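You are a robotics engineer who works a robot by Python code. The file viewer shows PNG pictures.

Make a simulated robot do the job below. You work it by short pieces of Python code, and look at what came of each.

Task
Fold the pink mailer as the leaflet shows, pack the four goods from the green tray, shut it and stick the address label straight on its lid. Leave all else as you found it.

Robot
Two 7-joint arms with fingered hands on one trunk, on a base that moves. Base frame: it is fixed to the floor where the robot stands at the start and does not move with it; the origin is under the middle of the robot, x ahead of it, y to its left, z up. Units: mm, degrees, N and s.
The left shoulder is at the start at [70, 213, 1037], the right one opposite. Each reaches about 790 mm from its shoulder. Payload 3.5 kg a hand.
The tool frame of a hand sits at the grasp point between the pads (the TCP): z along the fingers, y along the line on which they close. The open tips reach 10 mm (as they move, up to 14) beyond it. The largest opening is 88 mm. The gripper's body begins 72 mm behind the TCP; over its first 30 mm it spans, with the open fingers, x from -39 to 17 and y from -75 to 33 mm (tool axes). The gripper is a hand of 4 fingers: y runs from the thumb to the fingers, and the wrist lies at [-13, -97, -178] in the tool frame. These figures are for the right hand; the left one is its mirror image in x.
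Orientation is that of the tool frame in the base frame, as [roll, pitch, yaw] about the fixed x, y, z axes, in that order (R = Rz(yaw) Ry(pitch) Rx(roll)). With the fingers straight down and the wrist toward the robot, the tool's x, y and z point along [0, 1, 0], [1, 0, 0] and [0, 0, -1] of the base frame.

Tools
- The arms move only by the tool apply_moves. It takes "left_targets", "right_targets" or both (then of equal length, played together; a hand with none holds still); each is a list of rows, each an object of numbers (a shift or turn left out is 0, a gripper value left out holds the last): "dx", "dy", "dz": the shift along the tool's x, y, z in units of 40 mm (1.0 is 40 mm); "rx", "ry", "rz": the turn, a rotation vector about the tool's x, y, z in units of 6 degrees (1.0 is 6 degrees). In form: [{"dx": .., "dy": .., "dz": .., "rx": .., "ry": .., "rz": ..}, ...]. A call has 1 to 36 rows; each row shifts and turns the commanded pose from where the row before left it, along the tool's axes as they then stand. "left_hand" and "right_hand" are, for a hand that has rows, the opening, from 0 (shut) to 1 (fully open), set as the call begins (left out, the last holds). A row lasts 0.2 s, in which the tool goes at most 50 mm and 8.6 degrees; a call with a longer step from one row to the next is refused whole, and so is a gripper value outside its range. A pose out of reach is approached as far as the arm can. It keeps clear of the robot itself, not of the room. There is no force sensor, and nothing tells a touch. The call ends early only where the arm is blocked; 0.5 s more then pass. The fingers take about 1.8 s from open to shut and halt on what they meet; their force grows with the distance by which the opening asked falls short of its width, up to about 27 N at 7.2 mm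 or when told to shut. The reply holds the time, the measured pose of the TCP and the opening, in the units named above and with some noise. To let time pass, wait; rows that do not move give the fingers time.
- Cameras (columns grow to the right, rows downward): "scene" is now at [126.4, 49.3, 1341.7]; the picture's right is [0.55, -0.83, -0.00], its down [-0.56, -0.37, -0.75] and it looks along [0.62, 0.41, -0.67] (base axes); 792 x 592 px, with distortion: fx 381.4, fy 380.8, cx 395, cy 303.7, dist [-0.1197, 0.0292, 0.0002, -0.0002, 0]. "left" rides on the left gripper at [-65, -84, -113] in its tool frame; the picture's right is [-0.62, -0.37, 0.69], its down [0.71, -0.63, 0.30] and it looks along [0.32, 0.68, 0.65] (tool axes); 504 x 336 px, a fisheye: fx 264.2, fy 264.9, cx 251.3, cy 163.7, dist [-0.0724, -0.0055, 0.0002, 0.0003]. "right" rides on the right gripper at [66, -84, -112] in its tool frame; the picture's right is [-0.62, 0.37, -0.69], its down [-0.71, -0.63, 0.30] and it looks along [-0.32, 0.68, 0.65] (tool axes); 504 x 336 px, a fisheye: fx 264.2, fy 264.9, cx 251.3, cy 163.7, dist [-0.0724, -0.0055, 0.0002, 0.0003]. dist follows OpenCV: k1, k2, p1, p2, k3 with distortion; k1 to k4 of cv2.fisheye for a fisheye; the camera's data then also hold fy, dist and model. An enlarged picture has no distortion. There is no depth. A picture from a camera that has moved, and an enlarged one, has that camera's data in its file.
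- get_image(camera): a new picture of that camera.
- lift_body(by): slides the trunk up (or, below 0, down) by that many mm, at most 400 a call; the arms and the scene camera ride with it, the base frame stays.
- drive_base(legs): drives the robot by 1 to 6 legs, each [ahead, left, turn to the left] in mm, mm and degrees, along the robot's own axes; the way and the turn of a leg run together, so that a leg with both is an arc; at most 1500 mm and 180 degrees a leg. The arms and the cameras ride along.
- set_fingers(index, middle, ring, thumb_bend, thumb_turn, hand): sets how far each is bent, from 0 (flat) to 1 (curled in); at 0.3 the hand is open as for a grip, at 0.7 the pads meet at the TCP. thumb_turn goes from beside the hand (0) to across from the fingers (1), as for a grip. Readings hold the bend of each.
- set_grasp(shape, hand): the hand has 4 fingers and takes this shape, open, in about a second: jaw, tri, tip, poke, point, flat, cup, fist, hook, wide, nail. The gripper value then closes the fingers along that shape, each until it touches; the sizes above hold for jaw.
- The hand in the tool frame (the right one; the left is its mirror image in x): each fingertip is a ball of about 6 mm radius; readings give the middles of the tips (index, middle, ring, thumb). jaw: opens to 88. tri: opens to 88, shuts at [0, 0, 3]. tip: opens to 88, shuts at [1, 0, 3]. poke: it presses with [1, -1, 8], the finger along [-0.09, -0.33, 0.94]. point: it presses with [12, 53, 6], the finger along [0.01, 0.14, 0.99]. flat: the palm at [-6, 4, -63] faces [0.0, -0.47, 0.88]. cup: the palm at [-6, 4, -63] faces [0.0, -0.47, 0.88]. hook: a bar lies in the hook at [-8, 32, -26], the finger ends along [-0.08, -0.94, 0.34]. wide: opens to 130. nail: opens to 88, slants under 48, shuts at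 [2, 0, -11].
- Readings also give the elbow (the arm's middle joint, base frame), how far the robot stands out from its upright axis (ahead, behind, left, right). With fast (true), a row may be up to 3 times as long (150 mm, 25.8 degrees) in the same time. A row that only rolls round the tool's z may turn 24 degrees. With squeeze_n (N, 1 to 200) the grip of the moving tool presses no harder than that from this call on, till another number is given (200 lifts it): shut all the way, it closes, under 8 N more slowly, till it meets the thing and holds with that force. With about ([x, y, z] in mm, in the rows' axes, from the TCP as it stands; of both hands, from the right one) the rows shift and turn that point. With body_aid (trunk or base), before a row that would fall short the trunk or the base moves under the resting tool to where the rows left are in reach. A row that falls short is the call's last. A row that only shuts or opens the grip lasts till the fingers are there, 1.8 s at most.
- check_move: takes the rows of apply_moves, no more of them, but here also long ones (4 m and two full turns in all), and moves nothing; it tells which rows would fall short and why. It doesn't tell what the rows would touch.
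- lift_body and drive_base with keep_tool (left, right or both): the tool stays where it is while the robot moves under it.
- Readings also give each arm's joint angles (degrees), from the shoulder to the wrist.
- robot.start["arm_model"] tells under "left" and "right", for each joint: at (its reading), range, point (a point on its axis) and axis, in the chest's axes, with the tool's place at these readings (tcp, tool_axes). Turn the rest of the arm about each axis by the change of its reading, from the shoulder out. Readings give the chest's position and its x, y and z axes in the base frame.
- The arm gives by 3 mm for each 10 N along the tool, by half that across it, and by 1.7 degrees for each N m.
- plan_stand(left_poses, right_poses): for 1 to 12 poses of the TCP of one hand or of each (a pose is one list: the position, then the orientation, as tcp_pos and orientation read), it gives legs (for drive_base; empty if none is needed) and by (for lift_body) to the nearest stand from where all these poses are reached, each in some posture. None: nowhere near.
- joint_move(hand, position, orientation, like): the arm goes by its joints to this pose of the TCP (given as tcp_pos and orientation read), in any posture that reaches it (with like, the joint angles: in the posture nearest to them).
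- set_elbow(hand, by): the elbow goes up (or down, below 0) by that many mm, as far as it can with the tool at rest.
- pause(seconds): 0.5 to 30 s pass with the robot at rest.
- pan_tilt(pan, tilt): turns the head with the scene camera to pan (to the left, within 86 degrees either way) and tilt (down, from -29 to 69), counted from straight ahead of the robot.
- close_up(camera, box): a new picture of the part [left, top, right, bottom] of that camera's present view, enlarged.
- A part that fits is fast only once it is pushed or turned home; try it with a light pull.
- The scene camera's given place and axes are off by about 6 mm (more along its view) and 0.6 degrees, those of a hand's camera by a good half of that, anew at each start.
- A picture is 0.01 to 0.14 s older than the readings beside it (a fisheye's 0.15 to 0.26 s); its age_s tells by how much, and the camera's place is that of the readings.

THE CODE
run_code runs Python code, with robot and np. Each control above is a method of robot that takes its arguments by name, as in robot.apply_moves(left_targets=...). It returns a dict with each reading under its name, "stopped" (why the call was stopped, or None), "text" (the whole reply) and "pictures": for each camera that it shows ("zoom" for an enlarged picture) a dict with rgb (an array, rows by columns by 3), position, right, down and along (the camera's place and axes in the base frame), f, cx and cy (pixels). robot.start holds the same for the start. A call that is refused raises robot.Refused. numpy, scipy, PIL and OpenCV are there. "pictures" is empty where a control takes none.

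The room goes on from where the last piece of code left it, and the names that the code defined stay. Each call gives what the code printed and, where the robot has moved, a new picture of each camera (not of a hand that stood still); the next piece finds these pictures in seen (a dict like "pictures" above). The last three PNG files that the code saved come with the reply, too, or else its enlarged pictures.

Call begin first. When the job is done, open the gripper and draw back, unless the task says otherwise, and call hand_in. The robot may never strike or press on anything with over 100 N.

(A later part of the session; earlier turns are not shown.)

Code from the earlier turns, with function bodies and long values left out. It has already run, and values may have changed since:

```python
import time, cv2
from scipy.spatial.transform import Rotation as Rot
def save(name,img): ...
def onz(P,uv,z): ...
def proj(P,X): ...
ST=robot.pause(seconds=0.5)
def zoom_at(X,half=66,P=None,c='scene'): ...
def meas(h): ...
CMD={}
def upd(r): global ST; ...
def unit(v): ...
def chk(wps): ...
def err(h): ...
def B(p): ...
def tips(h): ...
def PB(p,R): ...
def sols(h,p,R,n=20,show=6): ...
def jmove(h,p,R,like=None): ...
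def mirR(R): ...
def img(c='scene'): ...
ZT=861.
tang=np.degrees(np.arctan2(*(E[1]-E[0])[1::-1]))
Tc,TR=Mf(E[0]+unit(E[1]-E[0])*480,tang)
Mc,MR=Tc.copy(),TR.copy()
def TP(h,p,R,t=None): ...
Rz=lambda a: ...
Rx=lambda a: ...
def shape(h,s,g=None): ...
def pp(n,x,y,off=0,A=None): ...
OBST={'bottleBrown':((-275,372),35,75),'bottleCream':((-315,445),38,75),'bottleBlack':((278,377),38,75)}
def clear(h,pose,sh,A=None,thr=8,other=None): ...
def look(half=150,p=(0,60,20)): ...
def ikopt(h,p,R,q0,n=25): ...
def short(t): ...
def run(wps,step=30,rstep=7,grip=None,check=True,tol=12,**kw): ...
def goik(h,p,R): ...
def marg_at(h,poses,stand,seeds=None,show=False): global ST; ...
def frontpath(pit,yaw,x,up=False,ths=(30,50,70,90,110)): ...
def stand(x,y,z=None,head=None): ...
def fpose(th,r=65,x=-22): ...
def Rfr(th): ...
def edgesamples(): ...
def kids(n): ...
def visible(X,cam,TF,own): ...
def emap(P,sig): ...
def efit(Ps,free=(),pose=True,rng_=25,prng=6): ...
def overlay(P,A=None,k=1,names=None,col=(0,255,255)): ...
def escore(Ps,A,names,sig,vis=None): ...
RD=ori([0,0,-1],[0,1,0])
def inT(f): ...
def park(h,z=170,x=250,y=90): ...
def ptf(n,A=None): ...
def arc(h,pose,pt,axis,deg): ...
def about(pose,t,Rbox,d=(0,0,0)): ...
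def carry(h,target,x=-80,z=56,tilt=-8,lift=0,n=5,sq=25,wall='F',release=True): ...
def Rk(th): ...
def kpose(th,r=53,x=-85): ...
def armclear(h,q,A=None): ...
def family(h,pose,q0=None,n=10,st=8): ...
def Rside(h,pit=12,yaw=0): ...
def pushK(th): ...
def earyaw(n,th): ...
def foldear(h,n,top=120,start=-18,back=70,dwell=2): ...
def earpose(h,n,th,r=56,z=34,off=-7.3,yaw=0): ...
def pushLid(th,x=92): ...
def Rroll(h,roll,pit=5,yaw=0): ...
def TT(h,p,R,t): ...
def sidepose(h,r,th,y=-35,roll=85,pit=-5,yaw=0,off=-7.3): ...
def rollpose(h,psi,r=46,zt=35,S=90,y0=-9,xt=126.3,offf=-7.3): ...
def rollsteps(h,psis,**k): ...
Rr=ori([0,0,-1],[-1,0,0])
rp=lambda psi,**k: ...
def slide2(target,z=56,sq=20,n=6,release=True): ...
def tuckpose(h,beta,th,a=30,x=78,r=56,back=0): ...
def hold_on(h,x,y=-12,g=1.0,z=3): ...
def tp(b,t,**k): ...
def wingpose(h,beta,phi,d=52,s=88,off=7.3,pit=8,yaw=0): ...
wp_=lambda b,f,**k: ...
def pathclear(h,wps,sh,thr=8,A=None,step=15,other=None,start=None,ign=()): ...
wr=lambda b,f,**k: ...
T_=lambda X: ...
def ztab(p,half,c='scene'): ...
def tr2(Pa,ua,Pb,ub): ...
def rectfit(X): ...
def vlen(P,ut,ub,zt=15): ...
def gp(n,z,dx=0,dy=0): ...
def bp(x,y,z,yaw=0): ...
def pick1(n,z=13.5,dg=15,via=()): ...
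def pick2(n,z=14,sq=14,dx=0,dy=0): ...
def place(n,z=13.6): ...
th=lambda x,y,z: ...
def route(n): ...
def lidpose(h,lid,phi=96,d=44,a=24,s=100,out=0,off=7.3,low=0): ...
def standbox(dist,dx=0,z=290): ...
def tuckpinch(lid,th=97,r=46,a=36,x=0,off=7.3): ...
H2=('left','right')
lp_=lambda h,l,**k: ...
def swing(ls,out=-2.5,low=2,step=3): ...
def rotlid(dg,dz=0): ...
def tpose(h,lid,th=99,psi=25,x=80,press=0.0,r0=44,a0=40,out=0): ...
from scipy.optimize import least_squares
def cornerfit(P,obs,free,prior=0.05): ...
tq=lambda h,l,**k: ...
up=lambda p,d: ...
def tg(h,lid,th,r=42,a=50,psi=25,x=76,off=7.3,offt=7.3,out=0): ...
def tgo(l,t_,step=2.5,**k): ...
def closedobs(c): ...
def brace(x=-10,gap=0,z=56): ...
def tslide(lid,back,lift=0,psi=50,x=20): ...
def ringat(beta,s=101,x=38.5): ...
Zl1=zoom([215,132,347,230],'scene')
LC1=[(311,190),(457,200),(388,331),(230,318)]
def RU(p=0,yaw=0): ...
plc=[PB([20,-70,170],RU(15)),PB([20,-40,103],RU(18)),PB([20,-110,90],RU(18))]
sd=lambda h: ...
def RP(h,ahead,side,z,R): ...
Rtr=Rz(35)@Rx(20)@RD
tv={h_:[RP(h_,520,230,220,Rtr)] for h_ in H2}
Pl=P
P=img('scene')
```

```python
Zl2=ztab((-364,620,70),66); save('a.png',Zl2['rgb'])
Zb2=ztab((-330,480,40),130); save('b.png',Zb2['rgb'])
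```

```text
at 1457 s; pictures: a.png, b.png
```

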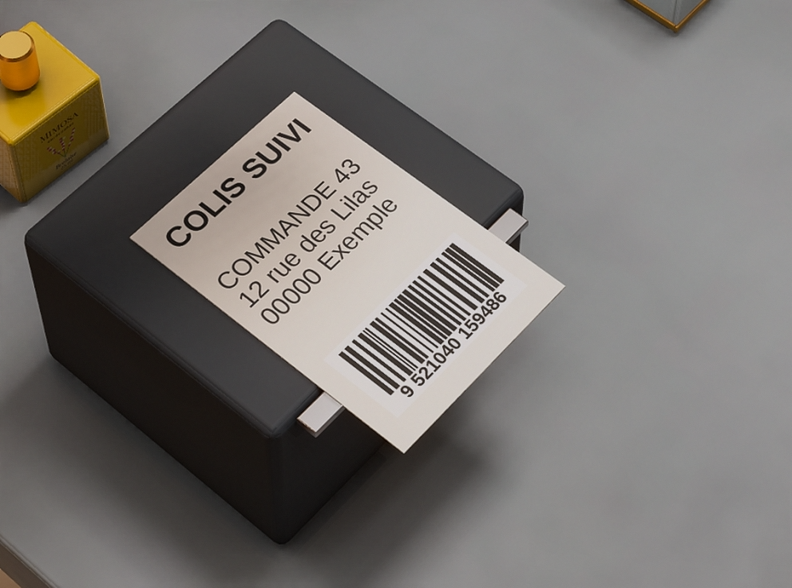

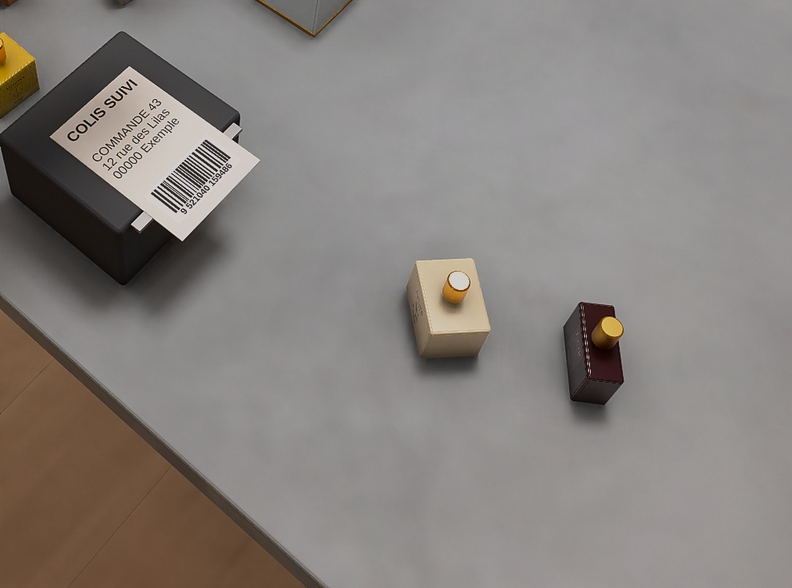

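```python
LC2=[(130,238),(295,92),(565,286),(405,453)]
LX=np.array([tr2(Zl1,a_,Zl2,b_)[0] for a_,b_ in zip(LC1,LC2)]); print(LX,[tr2(Zl1,a_,Zl2,b_)[1] for a_,b_ in zip(LC1,LC2)])
zl=LX[:,2].mean(); X=T_(onz(Zl2,LC2,ZT+zl)); print(zl,X,rectfit(X))
print('bar',tr2(Zl1,(226,289),Zl2,(316,432)),tr2(Zl1,(428,303),Zl2,(528,222)))
print('bar top',T_(onz(Zl2,[(316,432),(298,418),(528,222)],ZT+zl-0.5)))
print('printer foot',T_(onz(Zl2,[(284,545),(50,358)],ZT)))
print('cream foot',T_(onz(Zb2,[(421,357),(476,357),(406,288)],ZT)),'top',[T_(onz(Zb2,[(415,261),(472,259),(490,331),(430,333),(458,280)],ZT+z))[:,:2].round().tolist() for z in (40,)])
print('brown foot',T_(onz(Zb2,[(571,400),(604,404),(563,327)],ZT)))
print(OBST)
o=inT(lambda:sols('right',[-364,480,170],RU(0),40,10))
print(ST['right_joint angles'])
```

```text
[[-406.6  693.3   73.5]
 [-330.7  693.3   73.7]
 [-329.7  580.3   72.6]
 [-405.9  579.4   73.7]] [[0.8, 0.8], [0.8, 0.8], [0.7, 0.7], [0.7, 0.7]]
73.36964819083053 [[-406.   694.1   73.4]
 [-329.8  694.2   73.4]
 [-329.5  580.6   73.4]
 [-405.2  580.1   73.4]] (array([-367.6,  637.2]), np.float64(75.9), np.float64(0.2), np.float64(113.8), np.float64(-89.7))
bar (array([-417.6,  604.1,   72.5]), [0.7, 0.7]) (array([-318.3,  604.4,   72.5]), [0.1, 0.1])
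bar top [[-417.2  604.5   72.9]
 [-417.3  611.6   72.9]
 [-318.5  604.3   72.9]]
printer foot [[-426.2  612.8    0. ]
 [-428.7  719.1    0. ]]
cream foot [[-337.7  438.1    0. ]
 [-314.7  411.9    0. ]
 [-304.6  471.6    0. ]] top [[[-306.0, 472.0], [-281.0, 446.0], [-315.0, 412.0], [-340.0, 439.0], [-299.0, 445.0]]]
brown foot [[-299.6  353.2    0. ]
 [-288.3  336.7    0. ]
 [-260.3  380.3    0. ]]
{'bottleBrown': ((-275, 372), 35, 75), 'bottleCream': ((-315, 445), 38, 75), 'bottleBlack': ((278, 377), 38, 75)}
right 22 [ 52.1  34.6 125.  122.   59.5  18.7  78.7] elbow [-382.9   38.6  223.4]
right 22 [ 57.2  37.1 117.8 122.4  53.8  17.3  80.2] elbow [-374.7   31.   243.6]
right 21 [ 60.5  38.3 113.4 122.6  50.5  16.6  81.1] elbow [-370.2   27.6  255.9]
right 21 [ 60.8  38.4 113.1 122.7  50.3  16.6  81.2] elbow [-369.8   27.4  256.9]
right 21 [ 62.7  38.9 110.5 122.8  48.4  16.2  81.7] elbow [-367.5   25.9  263.8]
right 21 [ 63.   39.  110.2 122.8  48.1  16.1  81.8] elbow [-367.2   25.7  264.9]
right 21 [ 66.   39.8 106.2 123.   45.3  15.6  82.6] elbow [-363.8   23.9  275.7]
right 21 [ 68.8  40.3 102.5 123.1  42.7  15.1  83.3] elbow [-360.9   22.7  285.7]
right 21 [ 74.4  40.9  95.2 123.4  37.7  14.3  84.8] elbow [-355.9   21.8  305.6]
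right 21 [127.5   3.   14.7 123.4 -36.4  14.1 107.6] elbow [-385.1  183.6  525.4]
[71.6, 72.2, 124.6, 116.0, 51.0, 4.4, -84.1]
at 1457 s; pictures: none, as the robot has not moved
```

```python
h='right'
inT(lambda:jmove(h,[-360,470,215],RU(0),like=[66,42,110,122,48,14,80]))
print(ST['right_joint angles'])
shape(h,'tri',0.35); upd(robot.pause(seconds=0.5)); print(ST['right_fingertips'],ST['right_finger_gap'])
def lab(y,z,p=0,x=-367.5): return TT(h,[x,y,z],RU(p),[0,0,3])
OBST['bottleCream']=((-311,443),33,75)
seq=[lab(540,150),lab(555,73.4),lab(592,73.4)]
print(short(chk({h:seq+[lab(560,110)]})))
for p in seq: print(clear(h,p,0.35,thr=30))
```

```text
[72.6, 42.0, 109.2, 126.8, 50.0, 11.4, 90.9]
[[6.7, 20.5, 2.4], [-7.0, 21.5, 3.1], [-20.9, -5.9, -46.6], [-0.6, -22.2, 2.6]] 31.1
every row is in reach
{}
{'table': ('mid1', 28.0), 'bottleCream': ('palm', 18.9)}
{'table': ('mid1', 28.0)}
at 1464 s; pictures: scene, right
```

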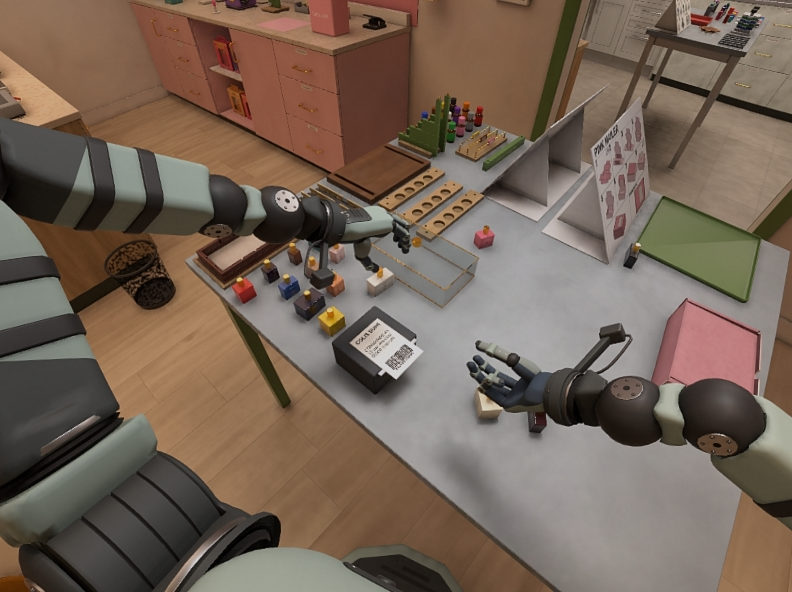

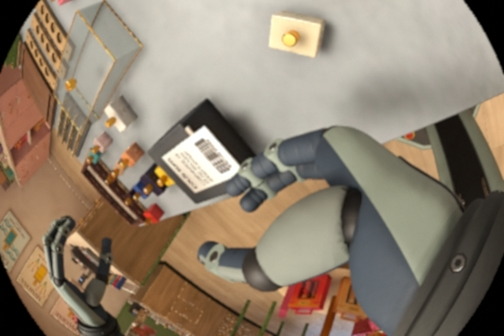

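```python
run({h:[lab(555,150),lab(562,110)]},step=20); run({h:[lab(562,73.4)]},step=8); run({h:[CMD[h]]})
t=inT(lambda:tips(h)); print(t,inT(lambda:err(h)))
Z=ztab((-364,560,70),80); I=Z['rgb'].copy()
for p in t:
    u,v=proj(Z,Tc+TR@p)[0]; cv2.circle(I,(int(u),int(v)),3,(255,0,255),-1)
save('a.png',I)
```

```text
[[-361.   560.6   53.6]
 [-374.7  561.4   52.6]
 [-388.8  511.7   80. ]
 [-368.3  560.8   96.3]] (array([-0.2, -0.8,  0.7]), array([ 0. ,  0. , -0.3]))
at 1469 s; pictures: scene, right, a.png
```

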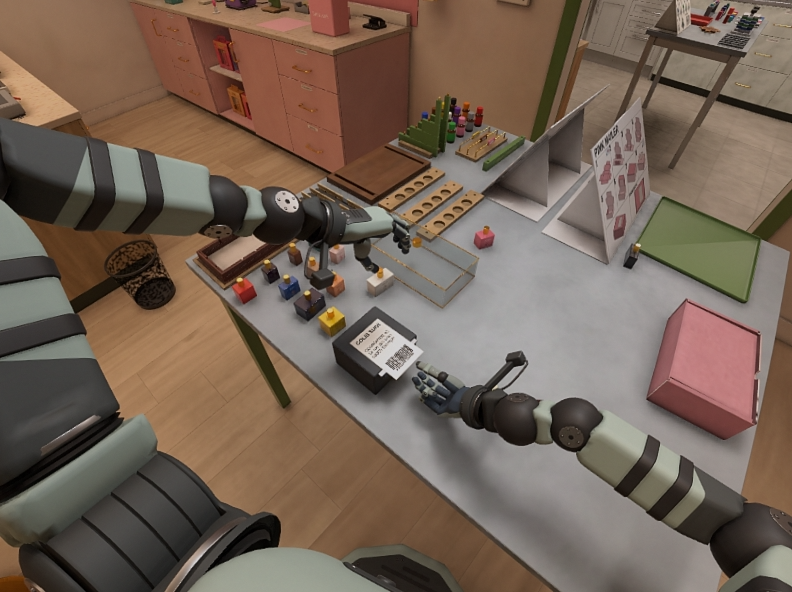

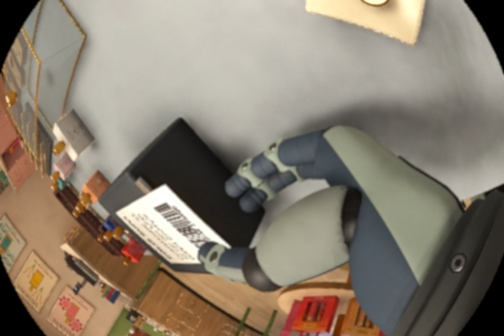

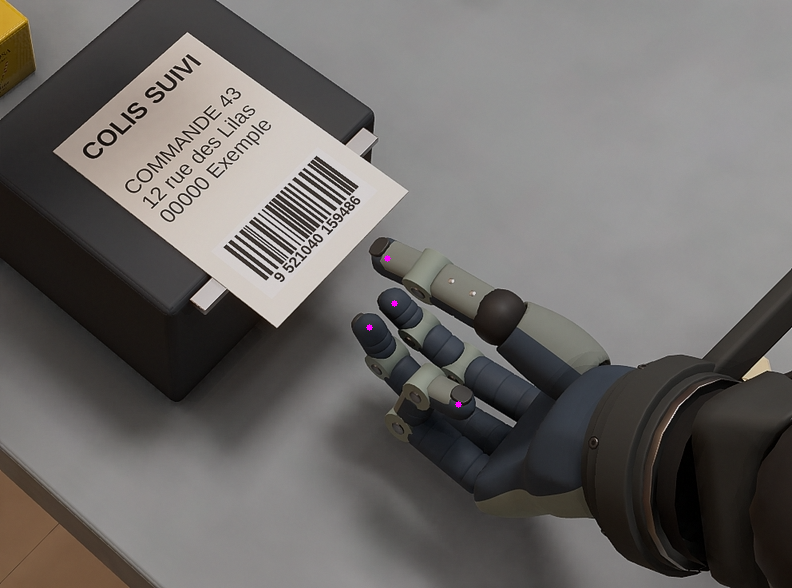

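```python
run({h:[lab(594,72.6)]},step=5); run({h:[CMD[h]]})
t=inT(lambda:tips(h)); print(t,inT(lambda:err(h)))
Z=ztab((-364,600,70),66); save('a.png',Z['rgb'])
run({h:[CMD[h]]},grip={h:0},squeeze_n=200); upd(robot.pause(seconds=0.5))
t=inT(lambda:tips(h)); print(t,ST['right_finger_gap'],inT(lambda:err(h)))
Z=ztab((-364,600,70),66); save('b.png',Z['rgb'])
```

```text
[[-361.2  594.7   52.1]
 [-374.9  595.4   51.1]
 [-388.9  545.7   78.4]
 [-368.6  594.8   94.8]] (array([-0.5,  1.3,  0. ]), array([ 0.1, -0.1, -0.1]))
[[-361.8  593.2   71.5]
 [-376.2  594.5   71.8]
 [-388.5  540.5   79.5]
 [-367.9  594.    78.7]] 0.0 (array([-0.1,  0.7,  0.9]), array([ 0. , -0.1,  0. ]))
at 1473 s; pictures: scene, right, a.png, b.png
```

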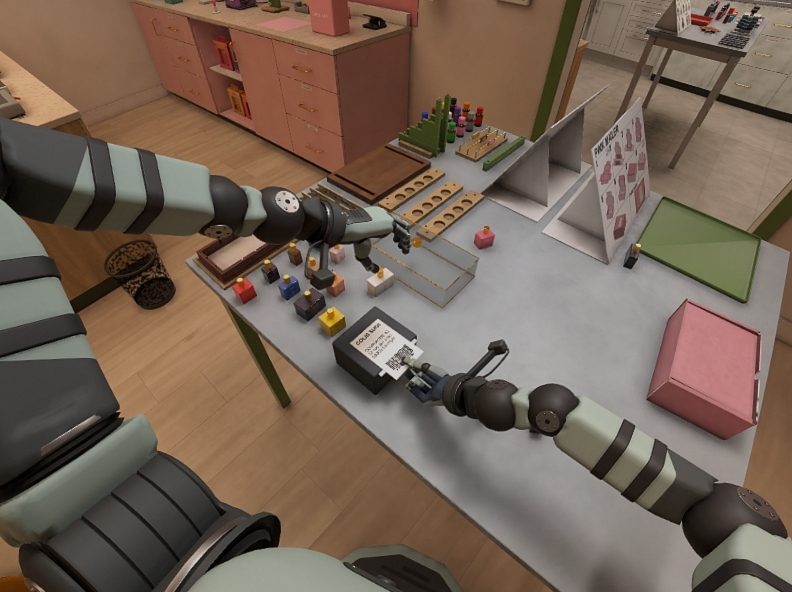

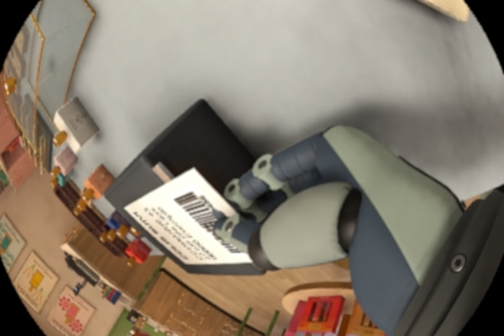

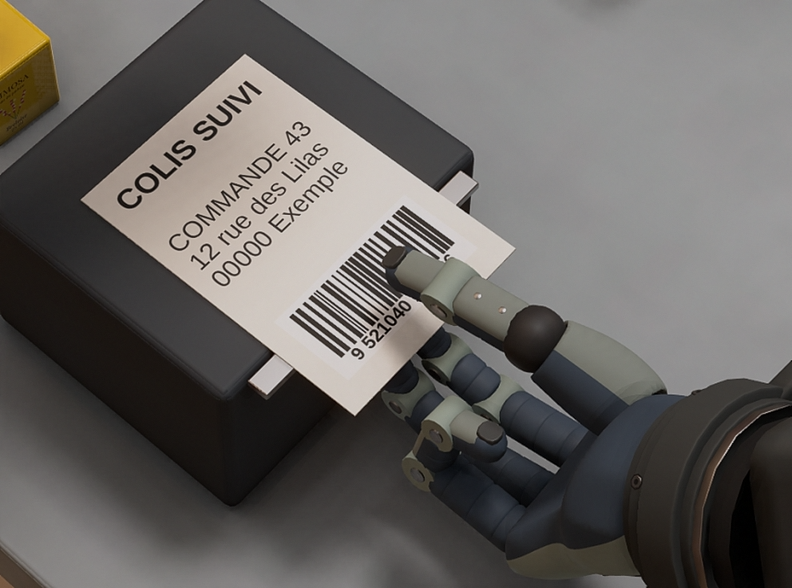

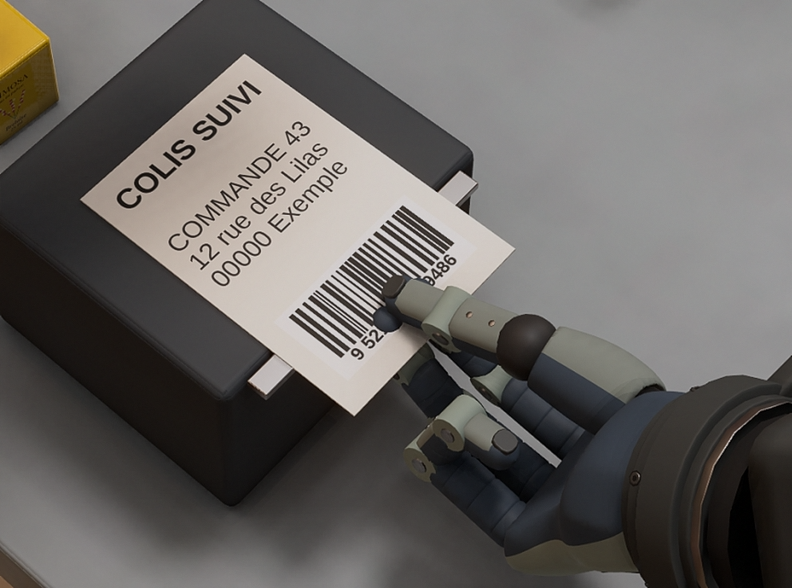

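```python
run({h:[CMD[h]]},grip={h:0.25}); run({h:[lab(594,72.4)]},step=2)
print(inT(lambda:tips(h)))
run({h:[CMD[h]]},grip={h:0},squeeze_n=7); upd(robot.pause(seconds=1.5))
t=inT(lambda:tips(h)); print(t,ST['right_finger_gap'],inT(lambda:err(h)))
Z=ztab((-364,600,70),66); save('b.png',Z['rgb'])
```

```text
[[-360.2  594.3   56.4]
 [-373.3  594.2   56.4]
 [-387.2  545.1   79. ]
 [-367.3  593.7   89.6]]
[[-359.9  594.4   68.9]
 [-374.   593.6   69.5]
 [-387.6  536.5   77.6]
 [-366.4  593.2   78.8]] 0.2 (array([1. , 0.5, 0.3]), array([ 0.1, -0.1, -0.2]))
at 1478 s; pictures: scene, right, b.png
```

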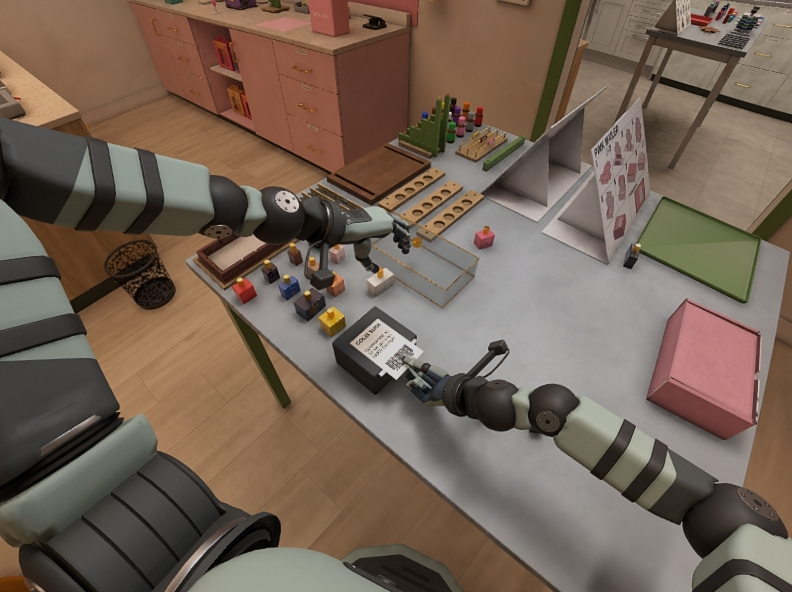

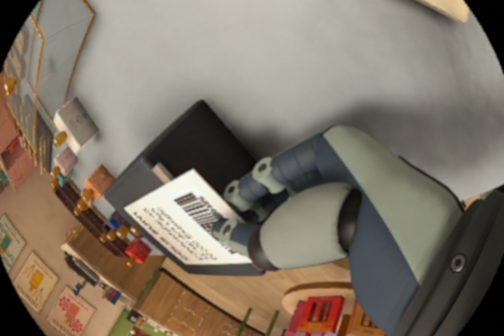

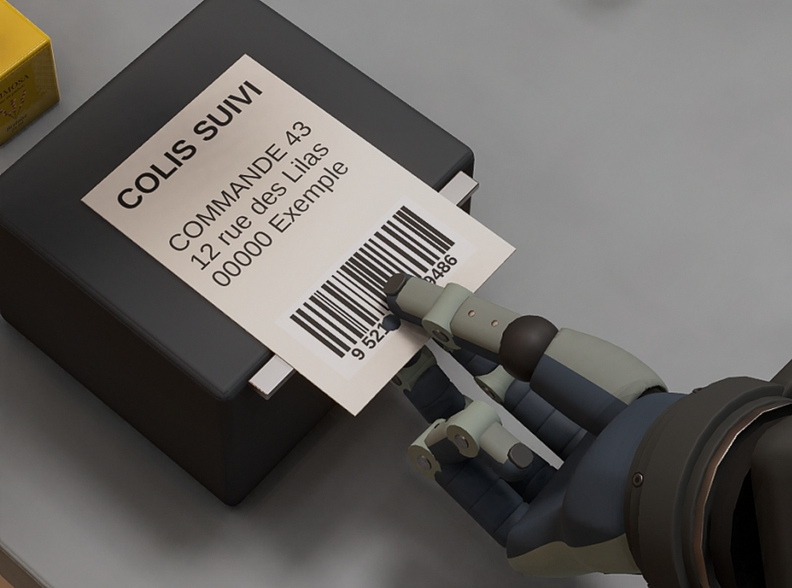

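```python
run({h:[lab(587,74.5)]},step=1.2); run({h:[CMD[h]]})
t=inT(lambda:tips(h)); print(t,ST['right_finger_gap'],inT(lambda:err(h)))
Z=ztab((-364,600,70),66); save('b.png',Z['rgb'])
```

```text
[[-360.8  587.6   70.7]
 [-375.1  586.8   70.5]
 [-388.3  528.9   77.8]
 [-367.3  586.4   80.6]] 0.2 (array([0.1, 0.6, 0. ]), array([ 0. , -0.1,  0. ]))
at 1480 s; pictures: scene, right, b.png
```

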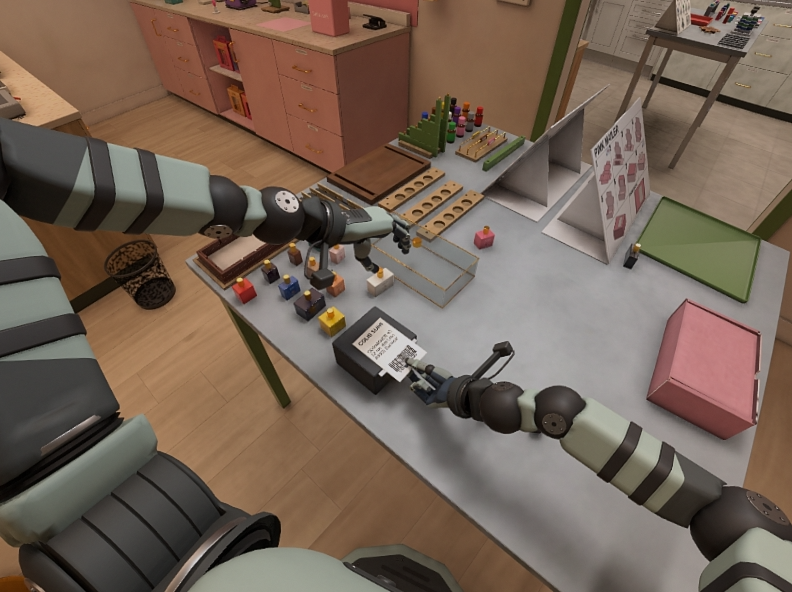

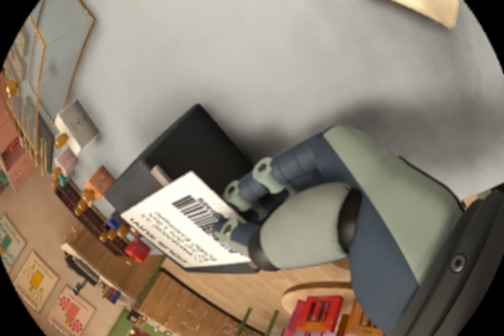

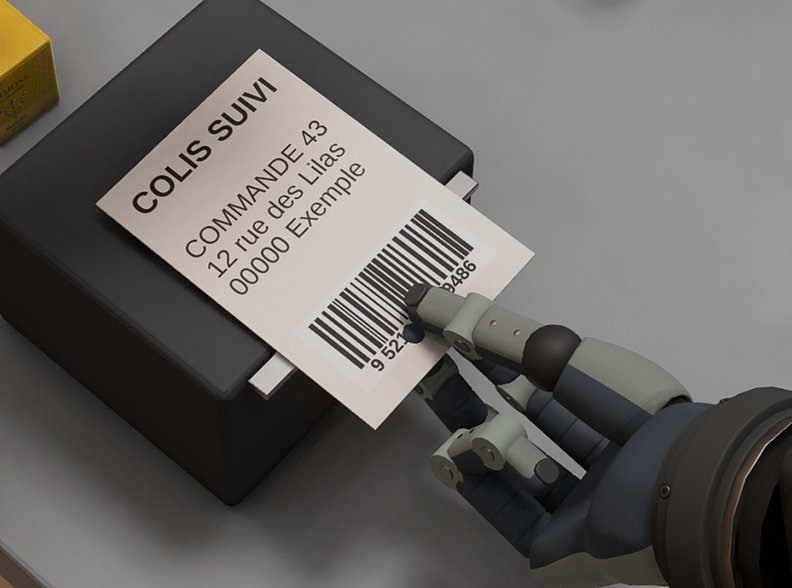

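```python
run({h:[lab(587,100)]},step=5); upd(robot.pause(seconds=0.5))
LP=np.array([[-38,57,0],[38,57,0],[38,-57,0],[-38,-57,0.]])
def labcorners(Z,guess):
    "subpixel corners of the bright label from its edges; guess = 4 px corners"
    G=cv2.cvtColor(np.ascontiguousarray(Z['rgb']),cv2.COLOR_RGB2GRAY).astype(np.float32); g=np.array(guess,float); c=g.mean(0); L=[]
    for i in range(4):
        a,b=g[i],g[(i+1)%4]; d=unit(b-a); nn=np.array([d[1],-d[0]]); nn*=np.sign(nn@((a+b)/2-c)); pts=[]
        for s in np.r_[np.linspace(0.05,0.28,12),np.linspace(0.72,0.95,12)] if i==2 else np.linspace(0.05,0.95,30):
            o=np.arange(-7,7.01,0.25); q=(a+s*(b-a))+o[:,None]*nn
            v=cv2.remap(G,q[:,0:1].astype(np.float32),q[:,1:2].astype(np.float32),cv2.INTER_LINEAR)[:,0]; gr=v[:-4]-v[4:]; k=gr.argmax()
            if gr[k]>6: pts.append(q[k+2])
        vx,vy,x0,y0=cv2.fitLine(np.array(pts,np.float32),cv2.DIST_L1,0,0.01,0.01).ravel(); L.append(np.cross([x0,y0,1],[x0+vx*100,y0+vy*100,1]))
    C=[np.cross(L[i-1],L[i]) for i in range(4)]; return np.array([p[:2]/p[2] for p in C])
Za_=ztab((-364,610,100),66); save('a.png',Za_['rgb']); Ra=img('right')
upd(robot.pause(seconds=10))
Zb_=ztab((-364,610,100),66); save('b.png',Zb_['rgb']); Rb=img('right')
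print(np.abs(Za_['rgb'].astype(float)-Zb_['rgb']).mean())
```

```text
9.079332153736916
at 1492 s; pictures: scene, right, a.png, b.png
```

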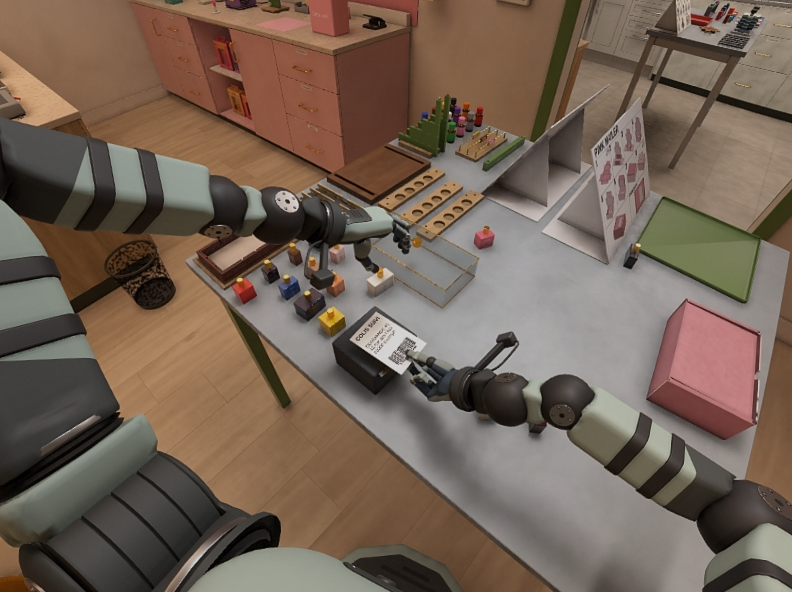

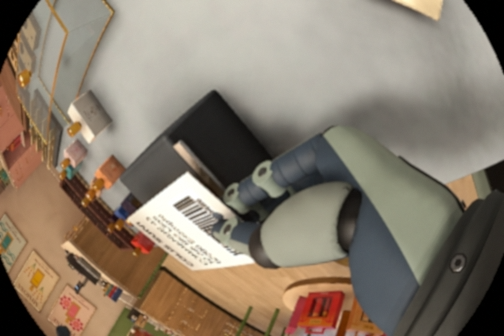

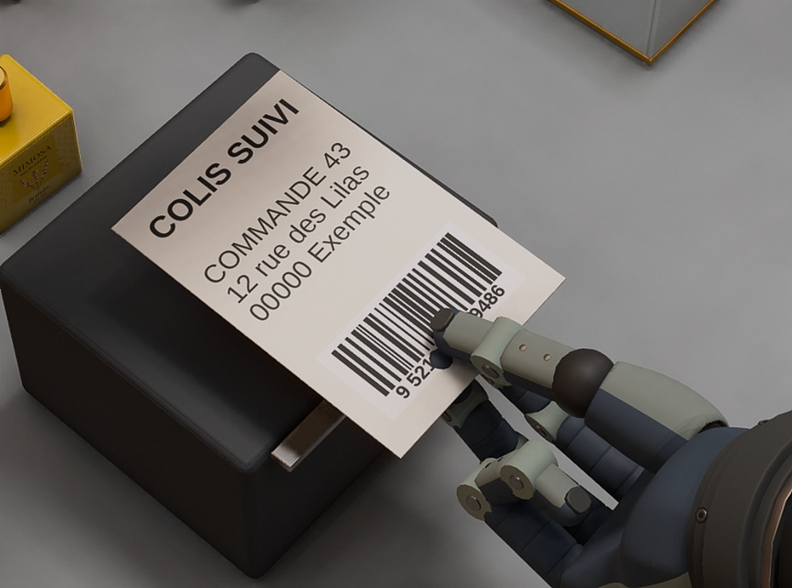

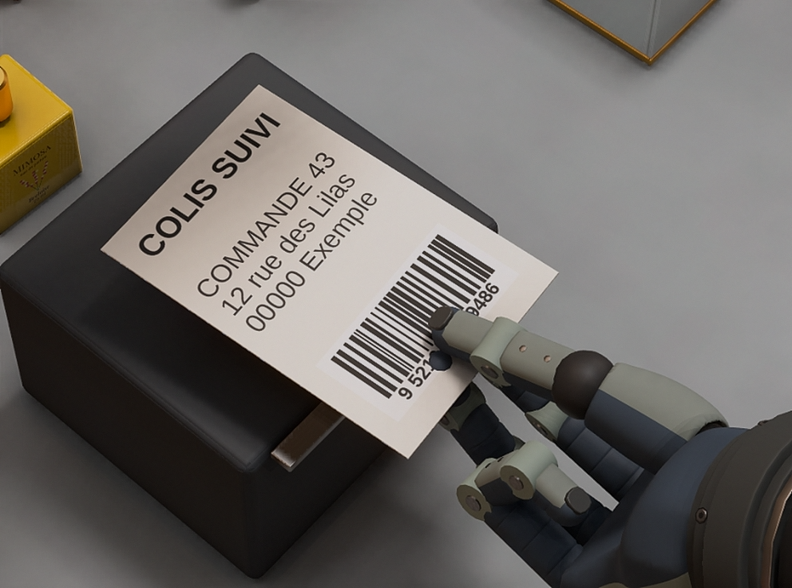

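```python
def labpose(Z,C,x0=None):
    "world pose of the label from its four corners"
    Pm,Rm=meas('right')
    def f(x):
        R=Rm@Rot.from_rotvec(x[3:]).as_matrix()@RLT; X=Pm+Rm@x[:3]+LP@R.T; return np.r_[(proj(Z,X)-C).ravel(),0.6*(x[1]-0.3-np.tan(x[3])*-44)]
    s=least_squares(f,np.array([0,0,47,0,0,0.]) if x0 is None else x0); x=s.x
    R=Rm@Rot.from_rotvec(x[3:]).as_matrix()@RLT
    return x,(Pm+Rm@x[:3],R),np.abs(s.fun).max()
RLT=np.array([[1,0,0],[0,0,-1],[0,1,0.]])   # label axes in the tool frame: x=x, y=z, z=-y
def labshow(x,e): 
    R=Rot.from_rotvec(x[3:]).as_matrix()@RLT; pin=(np.array([0,0,3.])-x[:3])@R
    print('t %.0f centre in tool'%ST['time'],x[:3].round(1),'rot',np.degrees(x[3:]).round(1),'pinch on label',pin.round(1),'res %.1f'%e)
for Z_,g in [(Za_,[(111,229),(280,69),(566,279),(401,458)]),(Zb_,[(100,249),(260,84),(559,272),(408,459)])]:
    C=labcorners(Z_,g); x,lp,e=labpose(Z_,C); labshow(x,e)
XL=x
def labmeas(half=66,show=True):
    global XL
    Pm,Rm=meas('right'); R=Rm@Rot.from_rotvec(XL[3:]).as_matrix()@RLT; c=Pm+Rm@XL[:3]
    Z=zoom_at(c,half); g=proj(Z,c+LP@R.T)
    for it in range(3): g=labcorners(Z,g)
    XL,lp,e=labpose(Z,g,XL)
    if show: labshow(XL,e)
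    return Z,lp,g
for k in range(4):
    upd(robot.pause(seconds=2)); Z,lp,g=labmeas()
save('a.png',Z['rgb']); print(ST['right_fingertips'])
```

```text
t 1492 centre in tool [-0.2 -2.5 47.4] rot [ 2.9 -0.7 -3.2] pinch on label [ -0.5 -44.4  -0.3] res 0.4
t 1492 centre in tool [-3.4 -1.7 47.7] rot [ 1.7 -4.6 -1.6] pinch on label [ -0.2 -44.9  -0.4] res 0.5
t 1494 centre in tool [-3.7 -4.2 46.8] rot [ 0.5 -4.   0.6] pinch on label [  0.7 -44.   -3.8] res 9.6
t 1496 centre in tool [-1.6 -1.7 47.9] rot [ 1.9 -2.7 -4.7] pinch on label [ -0.6 -45.   -0.2] res 0.4
t 1498 centre in tool [-1.6 -1.8 47.7] rot [ 2.  -2.7 -4.8] pinch on label [ -0.6 -44.8  -0.3] res 0.4
t 1500 centre in tool [-1.6 -1.7 47.5] rot [ 1.6 -2.7 -3.8] pinch on label [ -0.6 -44.6  -0.5] res 0.5
[[6.8, 1.5, 3.6], [-6.9, 2.7, 2.0], [-20.9, -3.3, -55.7], [0.3, -6.4, 1.7]]
at 1500 s; pictures: scene, a.png
```

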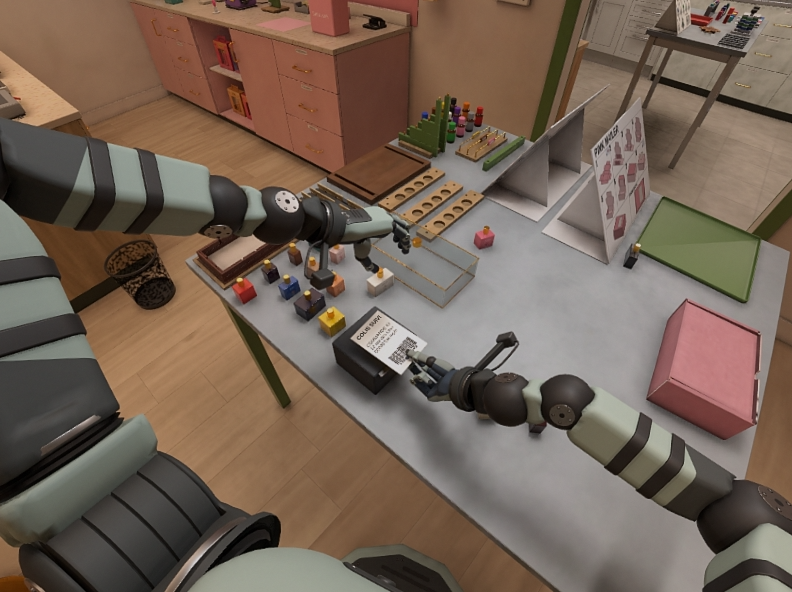

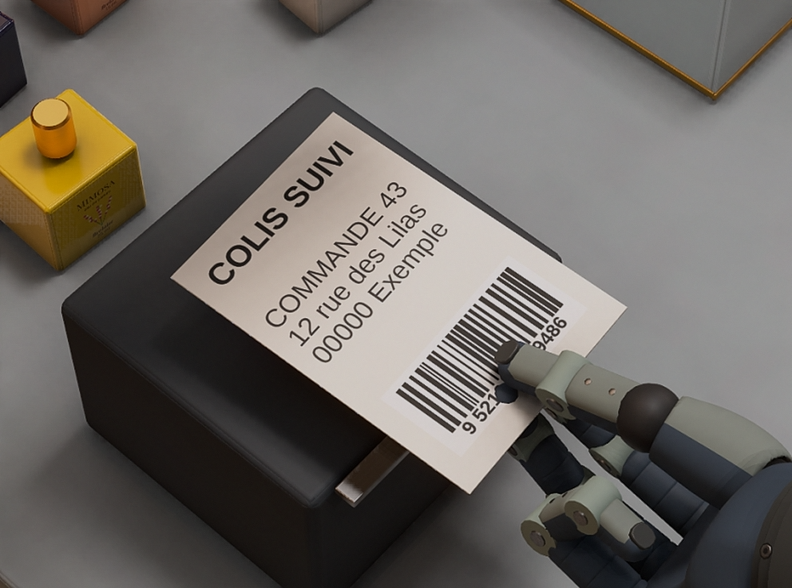

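```python
run({'left':[RP('left',430,480,230,Rz(0)@Rx(20)@RD)]},step=30)
run({h:[lab(560,150),lab(545,185)]},step=10)
Z,lp,g=labmeas()
def labat(p,gap=0,dx=0,dy=0,yaw=0):
    "label pose (box frame): far edge on its target line, tilted by p"
    far=pp('Lid',20+dx,153+19.3-dy,-1.1-0.3-gap); R=Rz(yaw)@Rx(-p); return far-R@np.array([0,57,0]),R
def handfor(c,R):
    Rh=R@(Rot.from_rotvec(XL[3:]).as_matrix()@RLT).T; return PB(c-Rh@XL[:3],Rh)
print(pp('Lid',20,153+19.3,-1.1))
for p in (16,18,20,22): P_=handfor(*labat(p)); print(p,B(P_[0]),clear(h,P_,'shut',thr=15))
plc=[handfor(*labat(20,gap=60)),handfor(*labat(20))]; plc.append((plc[1][0]+MR@np.array([0,-50,-15]),plc[1][1]))
def pinpose(x,y,z,yaw=0): return TP('left',[x,y,z],Rz(yaw)@mirR(Rr),[-1,-1,2])
for st in [(-200,-320,340,-45),(-150,-330,340,-45),(-250,-300,340,-55),(-200,-290,300,-50),(-180,-300,370,-45)]:
    print(st,marg_at(h,plc,st,seeds=[np.array(ST['right_joint angles'])]),[marg_at('left',[pinpose(-60,60,170,yw),pinpose(20,46,86,yw)],st) for yw in (-30,0,20)])
```

```text
Traceback (most recent call last):
  File "code200", line 3, in <module>
    Z,lp,g=labmeas()
           ~~~~~~~^^
  File "code199", line 20, in labmeas
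    for it in range(3): g=labcorners(Z,g)
                          ~~~~~~~~~~^^^^^
  File "code198", line 12, in labcorners
    vx,vy,x0,y0=cv2.fitLine(np.array(pts,np.float32),cv2.DIST_L1,0,0.01,0.01).ravel(); L.append(np.cross([x0,y0,1],[x0+vx*100,y0+vy*100,1]))
                ~~~~~~~~~~~^^^^^^^^^^^^^^^^^^^^^^^^^^^^^^^^^^^^^^^^^^^^^^^^^^
cv2.error: OpenCV(4.12.0) /io/opencv/modules/imgproc/src/linefit.cpp:618: error: (-215:Assertion failed) npoints2 >= 0 || npoints3 >= 0 in function 'fitLine'
at 1506 s; pictures: scene, right, left, 1794_zoom.png
```

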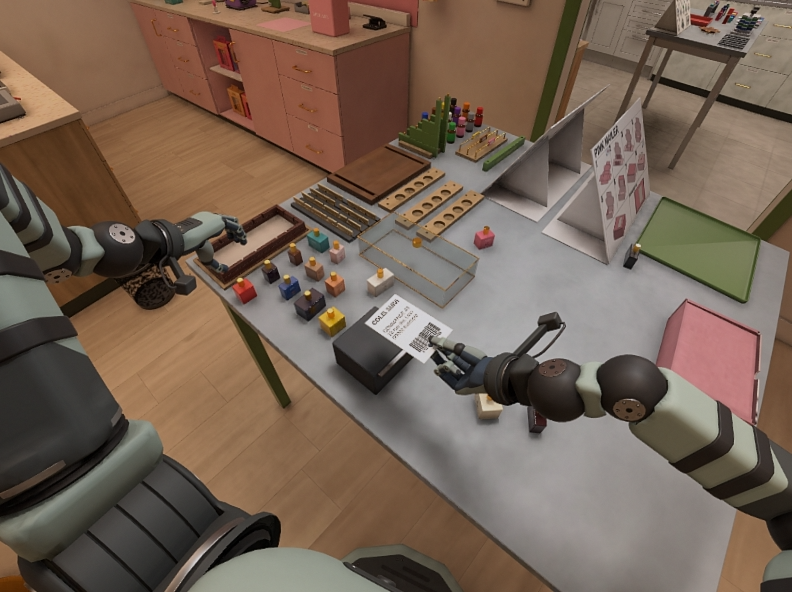

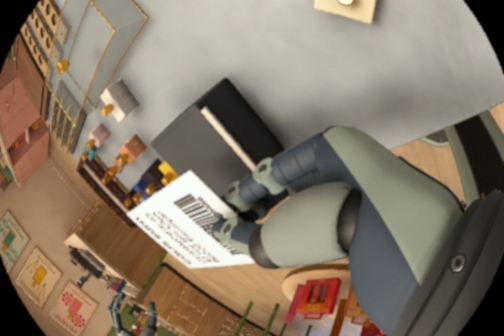

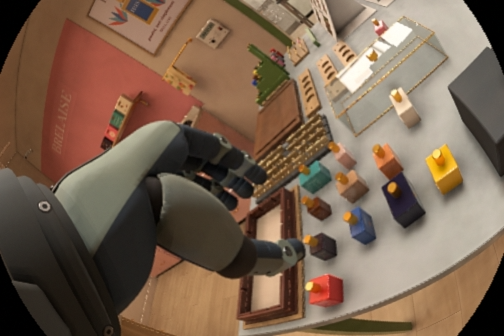

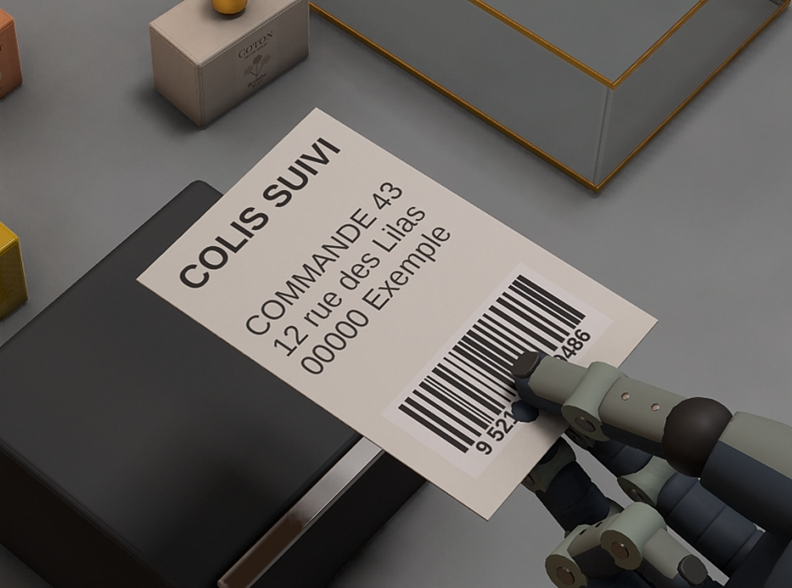

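```python
def labquad(Z,g):
    I=Z['rgb'].astype(np.float32); m=cv2.GaussianBlur(I.min(2),(0,0),1.0)
    roi=np.zeros(m.shape,np.uint8); c=g.mean(0); cv2.fillConvexPoly(roi,(c+(g-c)*1.35).astype(np.int32),1)
    inn=np.zeros(m.shape,np.uint8); cv2.fillConvexPoly(inn,(c+(g-c)*0.7).astype(np.int32),1)
    lv=np.percentile(m[inn>0],75); M=((m>lv*0.83)&(roi>0)).astype(np.uint8); M=cv2.morphologyEx(M,cv2.MORPH_OPEN,np.ones((3,3)))
    nn,lb,stt,_=cv2.connectedComponentsWithStats(M); k=1+stt[1:,4].argmax(); pts=np.argwhere(lb==k)[:,::-1]
    out=[]
    for i in range(4):
        d=unit(unit(g[i]-g[i-1])+unit(g[i]-g[(i+1)%4])); out.append(pts[(pts@d).argmax()])
    return np.array(out,float)
def labmeas(half=66,show=True):
    global XL
    Pm,Rm=meas('right'); R=Rm@Rot.from_rotvec(XL[3:]).as_matrix()@RLT; c=Pm+Rm@XL[:3]
    Z=zoom_at(c,half); g=labquad(Z,proj(Z,c+LP@R.T))
    for it in range(2): g=labcorners(Z,g)
    x,lp,e=labpose(Z,g,XL)
    if e<2.5: XL=x
    if show: labshow(x,e)
    return Z,lp,g
Z,lp,g=labmeas(); print(g)
def labat(p,gap=0,dx=0,dy=0,yaw=0):
    "label pose (box frame): far edge on its target line, tilted by p"
    far=pp('Lid',20+dx,153+19.3-dy,-1.1-0.3-gap); R=Rz(yaw)@Rx(-p); return far-R@np.array([0,57,0]),R
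def handfor(c,R):
    Rh=R@(Rot.from_rotvec(XL[3:]).as_matrix()@RLT).T; return PB(c-Rh@XL[:3],Rh)
print(pp('Lid',20,153+19.3,-1.1))
for p in (16,18,20,22): P_=handfor(*labat(p)); print(p,B(P_[0]),clear(h,P_,'shut',thr=15))
plc=[handfor(*labat(20,gap=60)),handfor(*labat(20))]; plc.append((plc[1][0]+MR@np.array([0,-50,-15]),plc[1][1]))
def pinpose(x,y,z,yaw=0): return TP('left',[x,y,z],Rz(yaw)@mirR(Rr),[-1,-1,2])
for st in [(-200,-320,340,-45),(-150,-330,340,-45),(-250,-300,340,-55),(-200,-290,300,-50),(-180,-300,370,-45)]:
    print(st,marg_at(h,plc,st,seeds=[np.array(ST['right_joint angles'])]),[marg_at('left',[pinpose(-60,60,170,yw),pinpose(20,46,86,yw)],st) for yw in (-30,0,20)])
```

```text
t 1506 centre in tool [-2.7 -1.  46.3] rot [ 0.9 -2.8 -0. ] pinch on label [  0.6 -43.4  -0.3] res 0.4
[[135.3 279.1]
 [315.5 106.8]
 [657.8 319.5]
 [487.2 519.9]]
[20.  56.3 78.1]
16 [ 20.4 -43.2 106.6] {'F': ('mid1', 0.2), 'Lid': ('mid1', 4.2), 'T': ('mid1', 4.2)}
18 [ 20.4 -42.1 110.1] {'F': ('mid1', 4.3), 'Lid': ('mid1', 8.7), 'T': ('mid1', 8.7)}
20 [ 20.4 -41.  113.5] {'F': ('mid1', 8.7), 'Lid': ('mid1', 13.2), 'T': ('mid1', 13.2)}
22 [ 20.4 -39.7 116.8] {'F': ('mid1', 13.2)}
(-200, -320, 340, -45) 28 [40, 31, 24]
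(-150, -330, 340, -45) 20 [35, 28, 20]
(-250, -300, 340, -55) 25 [36, 25, 19]
(-200, -290, 300, -50) 24 [30, 21, 15]
(-180, -300, 370, -45) 26 [36, 24, 17]
at 1506 s; pictures: 1797_zoom.png
```

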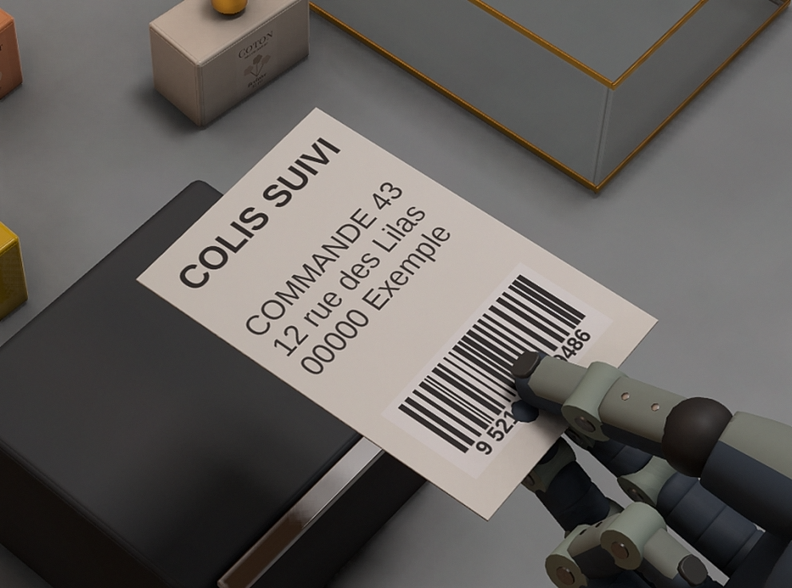

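```python
stand(-790,-325,None,None); Z,lp,g=labmeas()
stand(-200,-322,340,-45); 
upd(robot.pan_tilt(pan=15,tilt=50)); Z,lp,g=labmeas(); print(B(lp[0]),B(CMD['left'][0]))
```

```text
stand [-785.9 -331.6  369.3] -73.8
t 1511 centre in tool [-2.  -0.9 47. ] rot [ 0.9 -2.9  0. ] pinch on label [ -0.3 -44.1  -0.2] res 0.3
stand [-201.9 -322.6  342.3] -45.6
t 1520 centre in tool [-2.  -1.3 47.7] rot [ 1.3 -2.9 -0.4] pinch on label [ -0.3 -44.8  -0.3] res 0.3
[-33.  -29.8 157.9] [-245.5  211.6  202.3]
at 1520 s; pictures: scene, right, left, 1801_zoom.png, 1807_zoom.png
```

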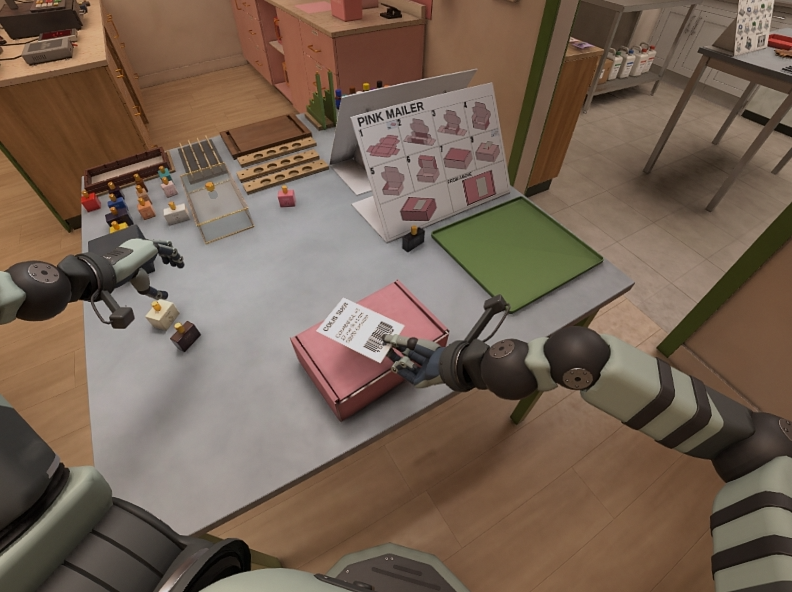

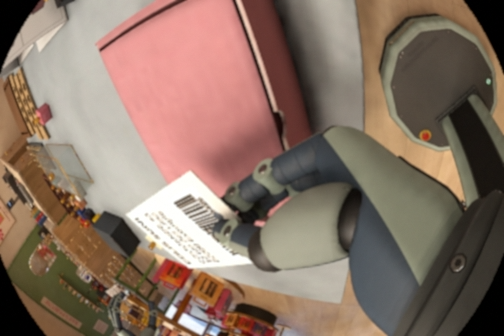

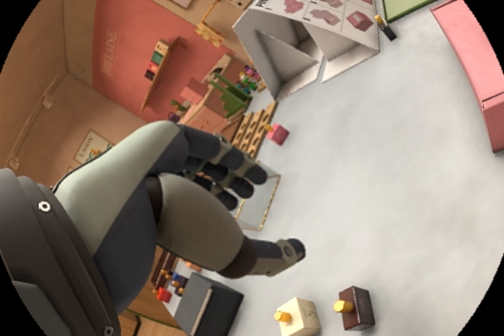

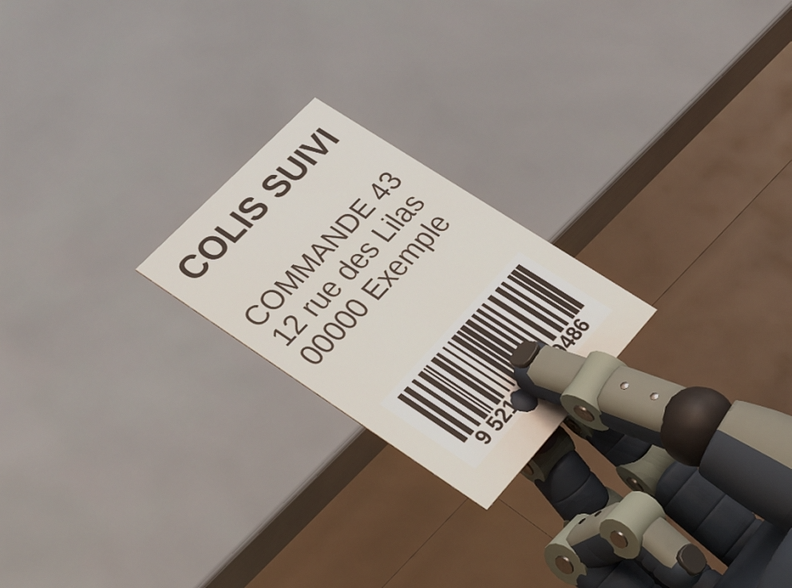

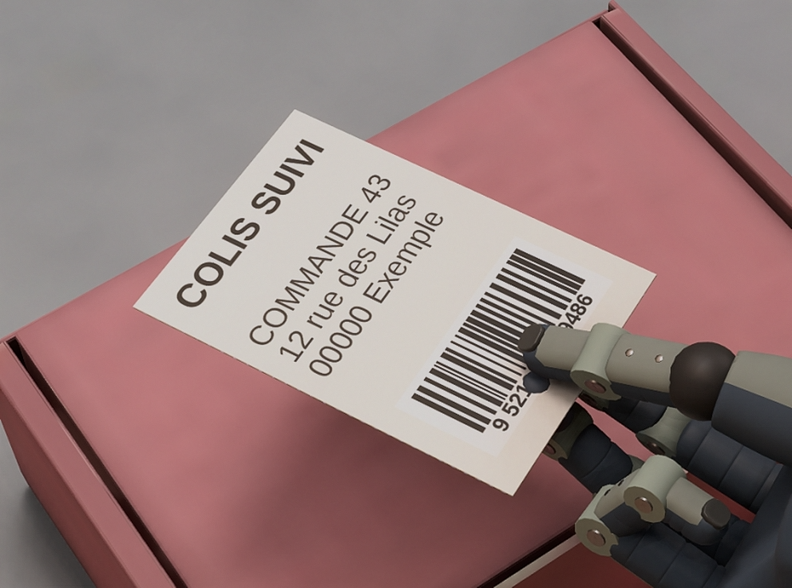

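```python
run({h:[handfor(*labat(20,gap=35))]},step=12,rstep=3)
Zc=look(115,(0,0,60)); save('a.png',np.clip(Zc['rgb']*1.3,0,255)); save('b.png',overlay(Zc))
```

```text
at 1523 s; pictures: scene, right, a.png, b.png
```

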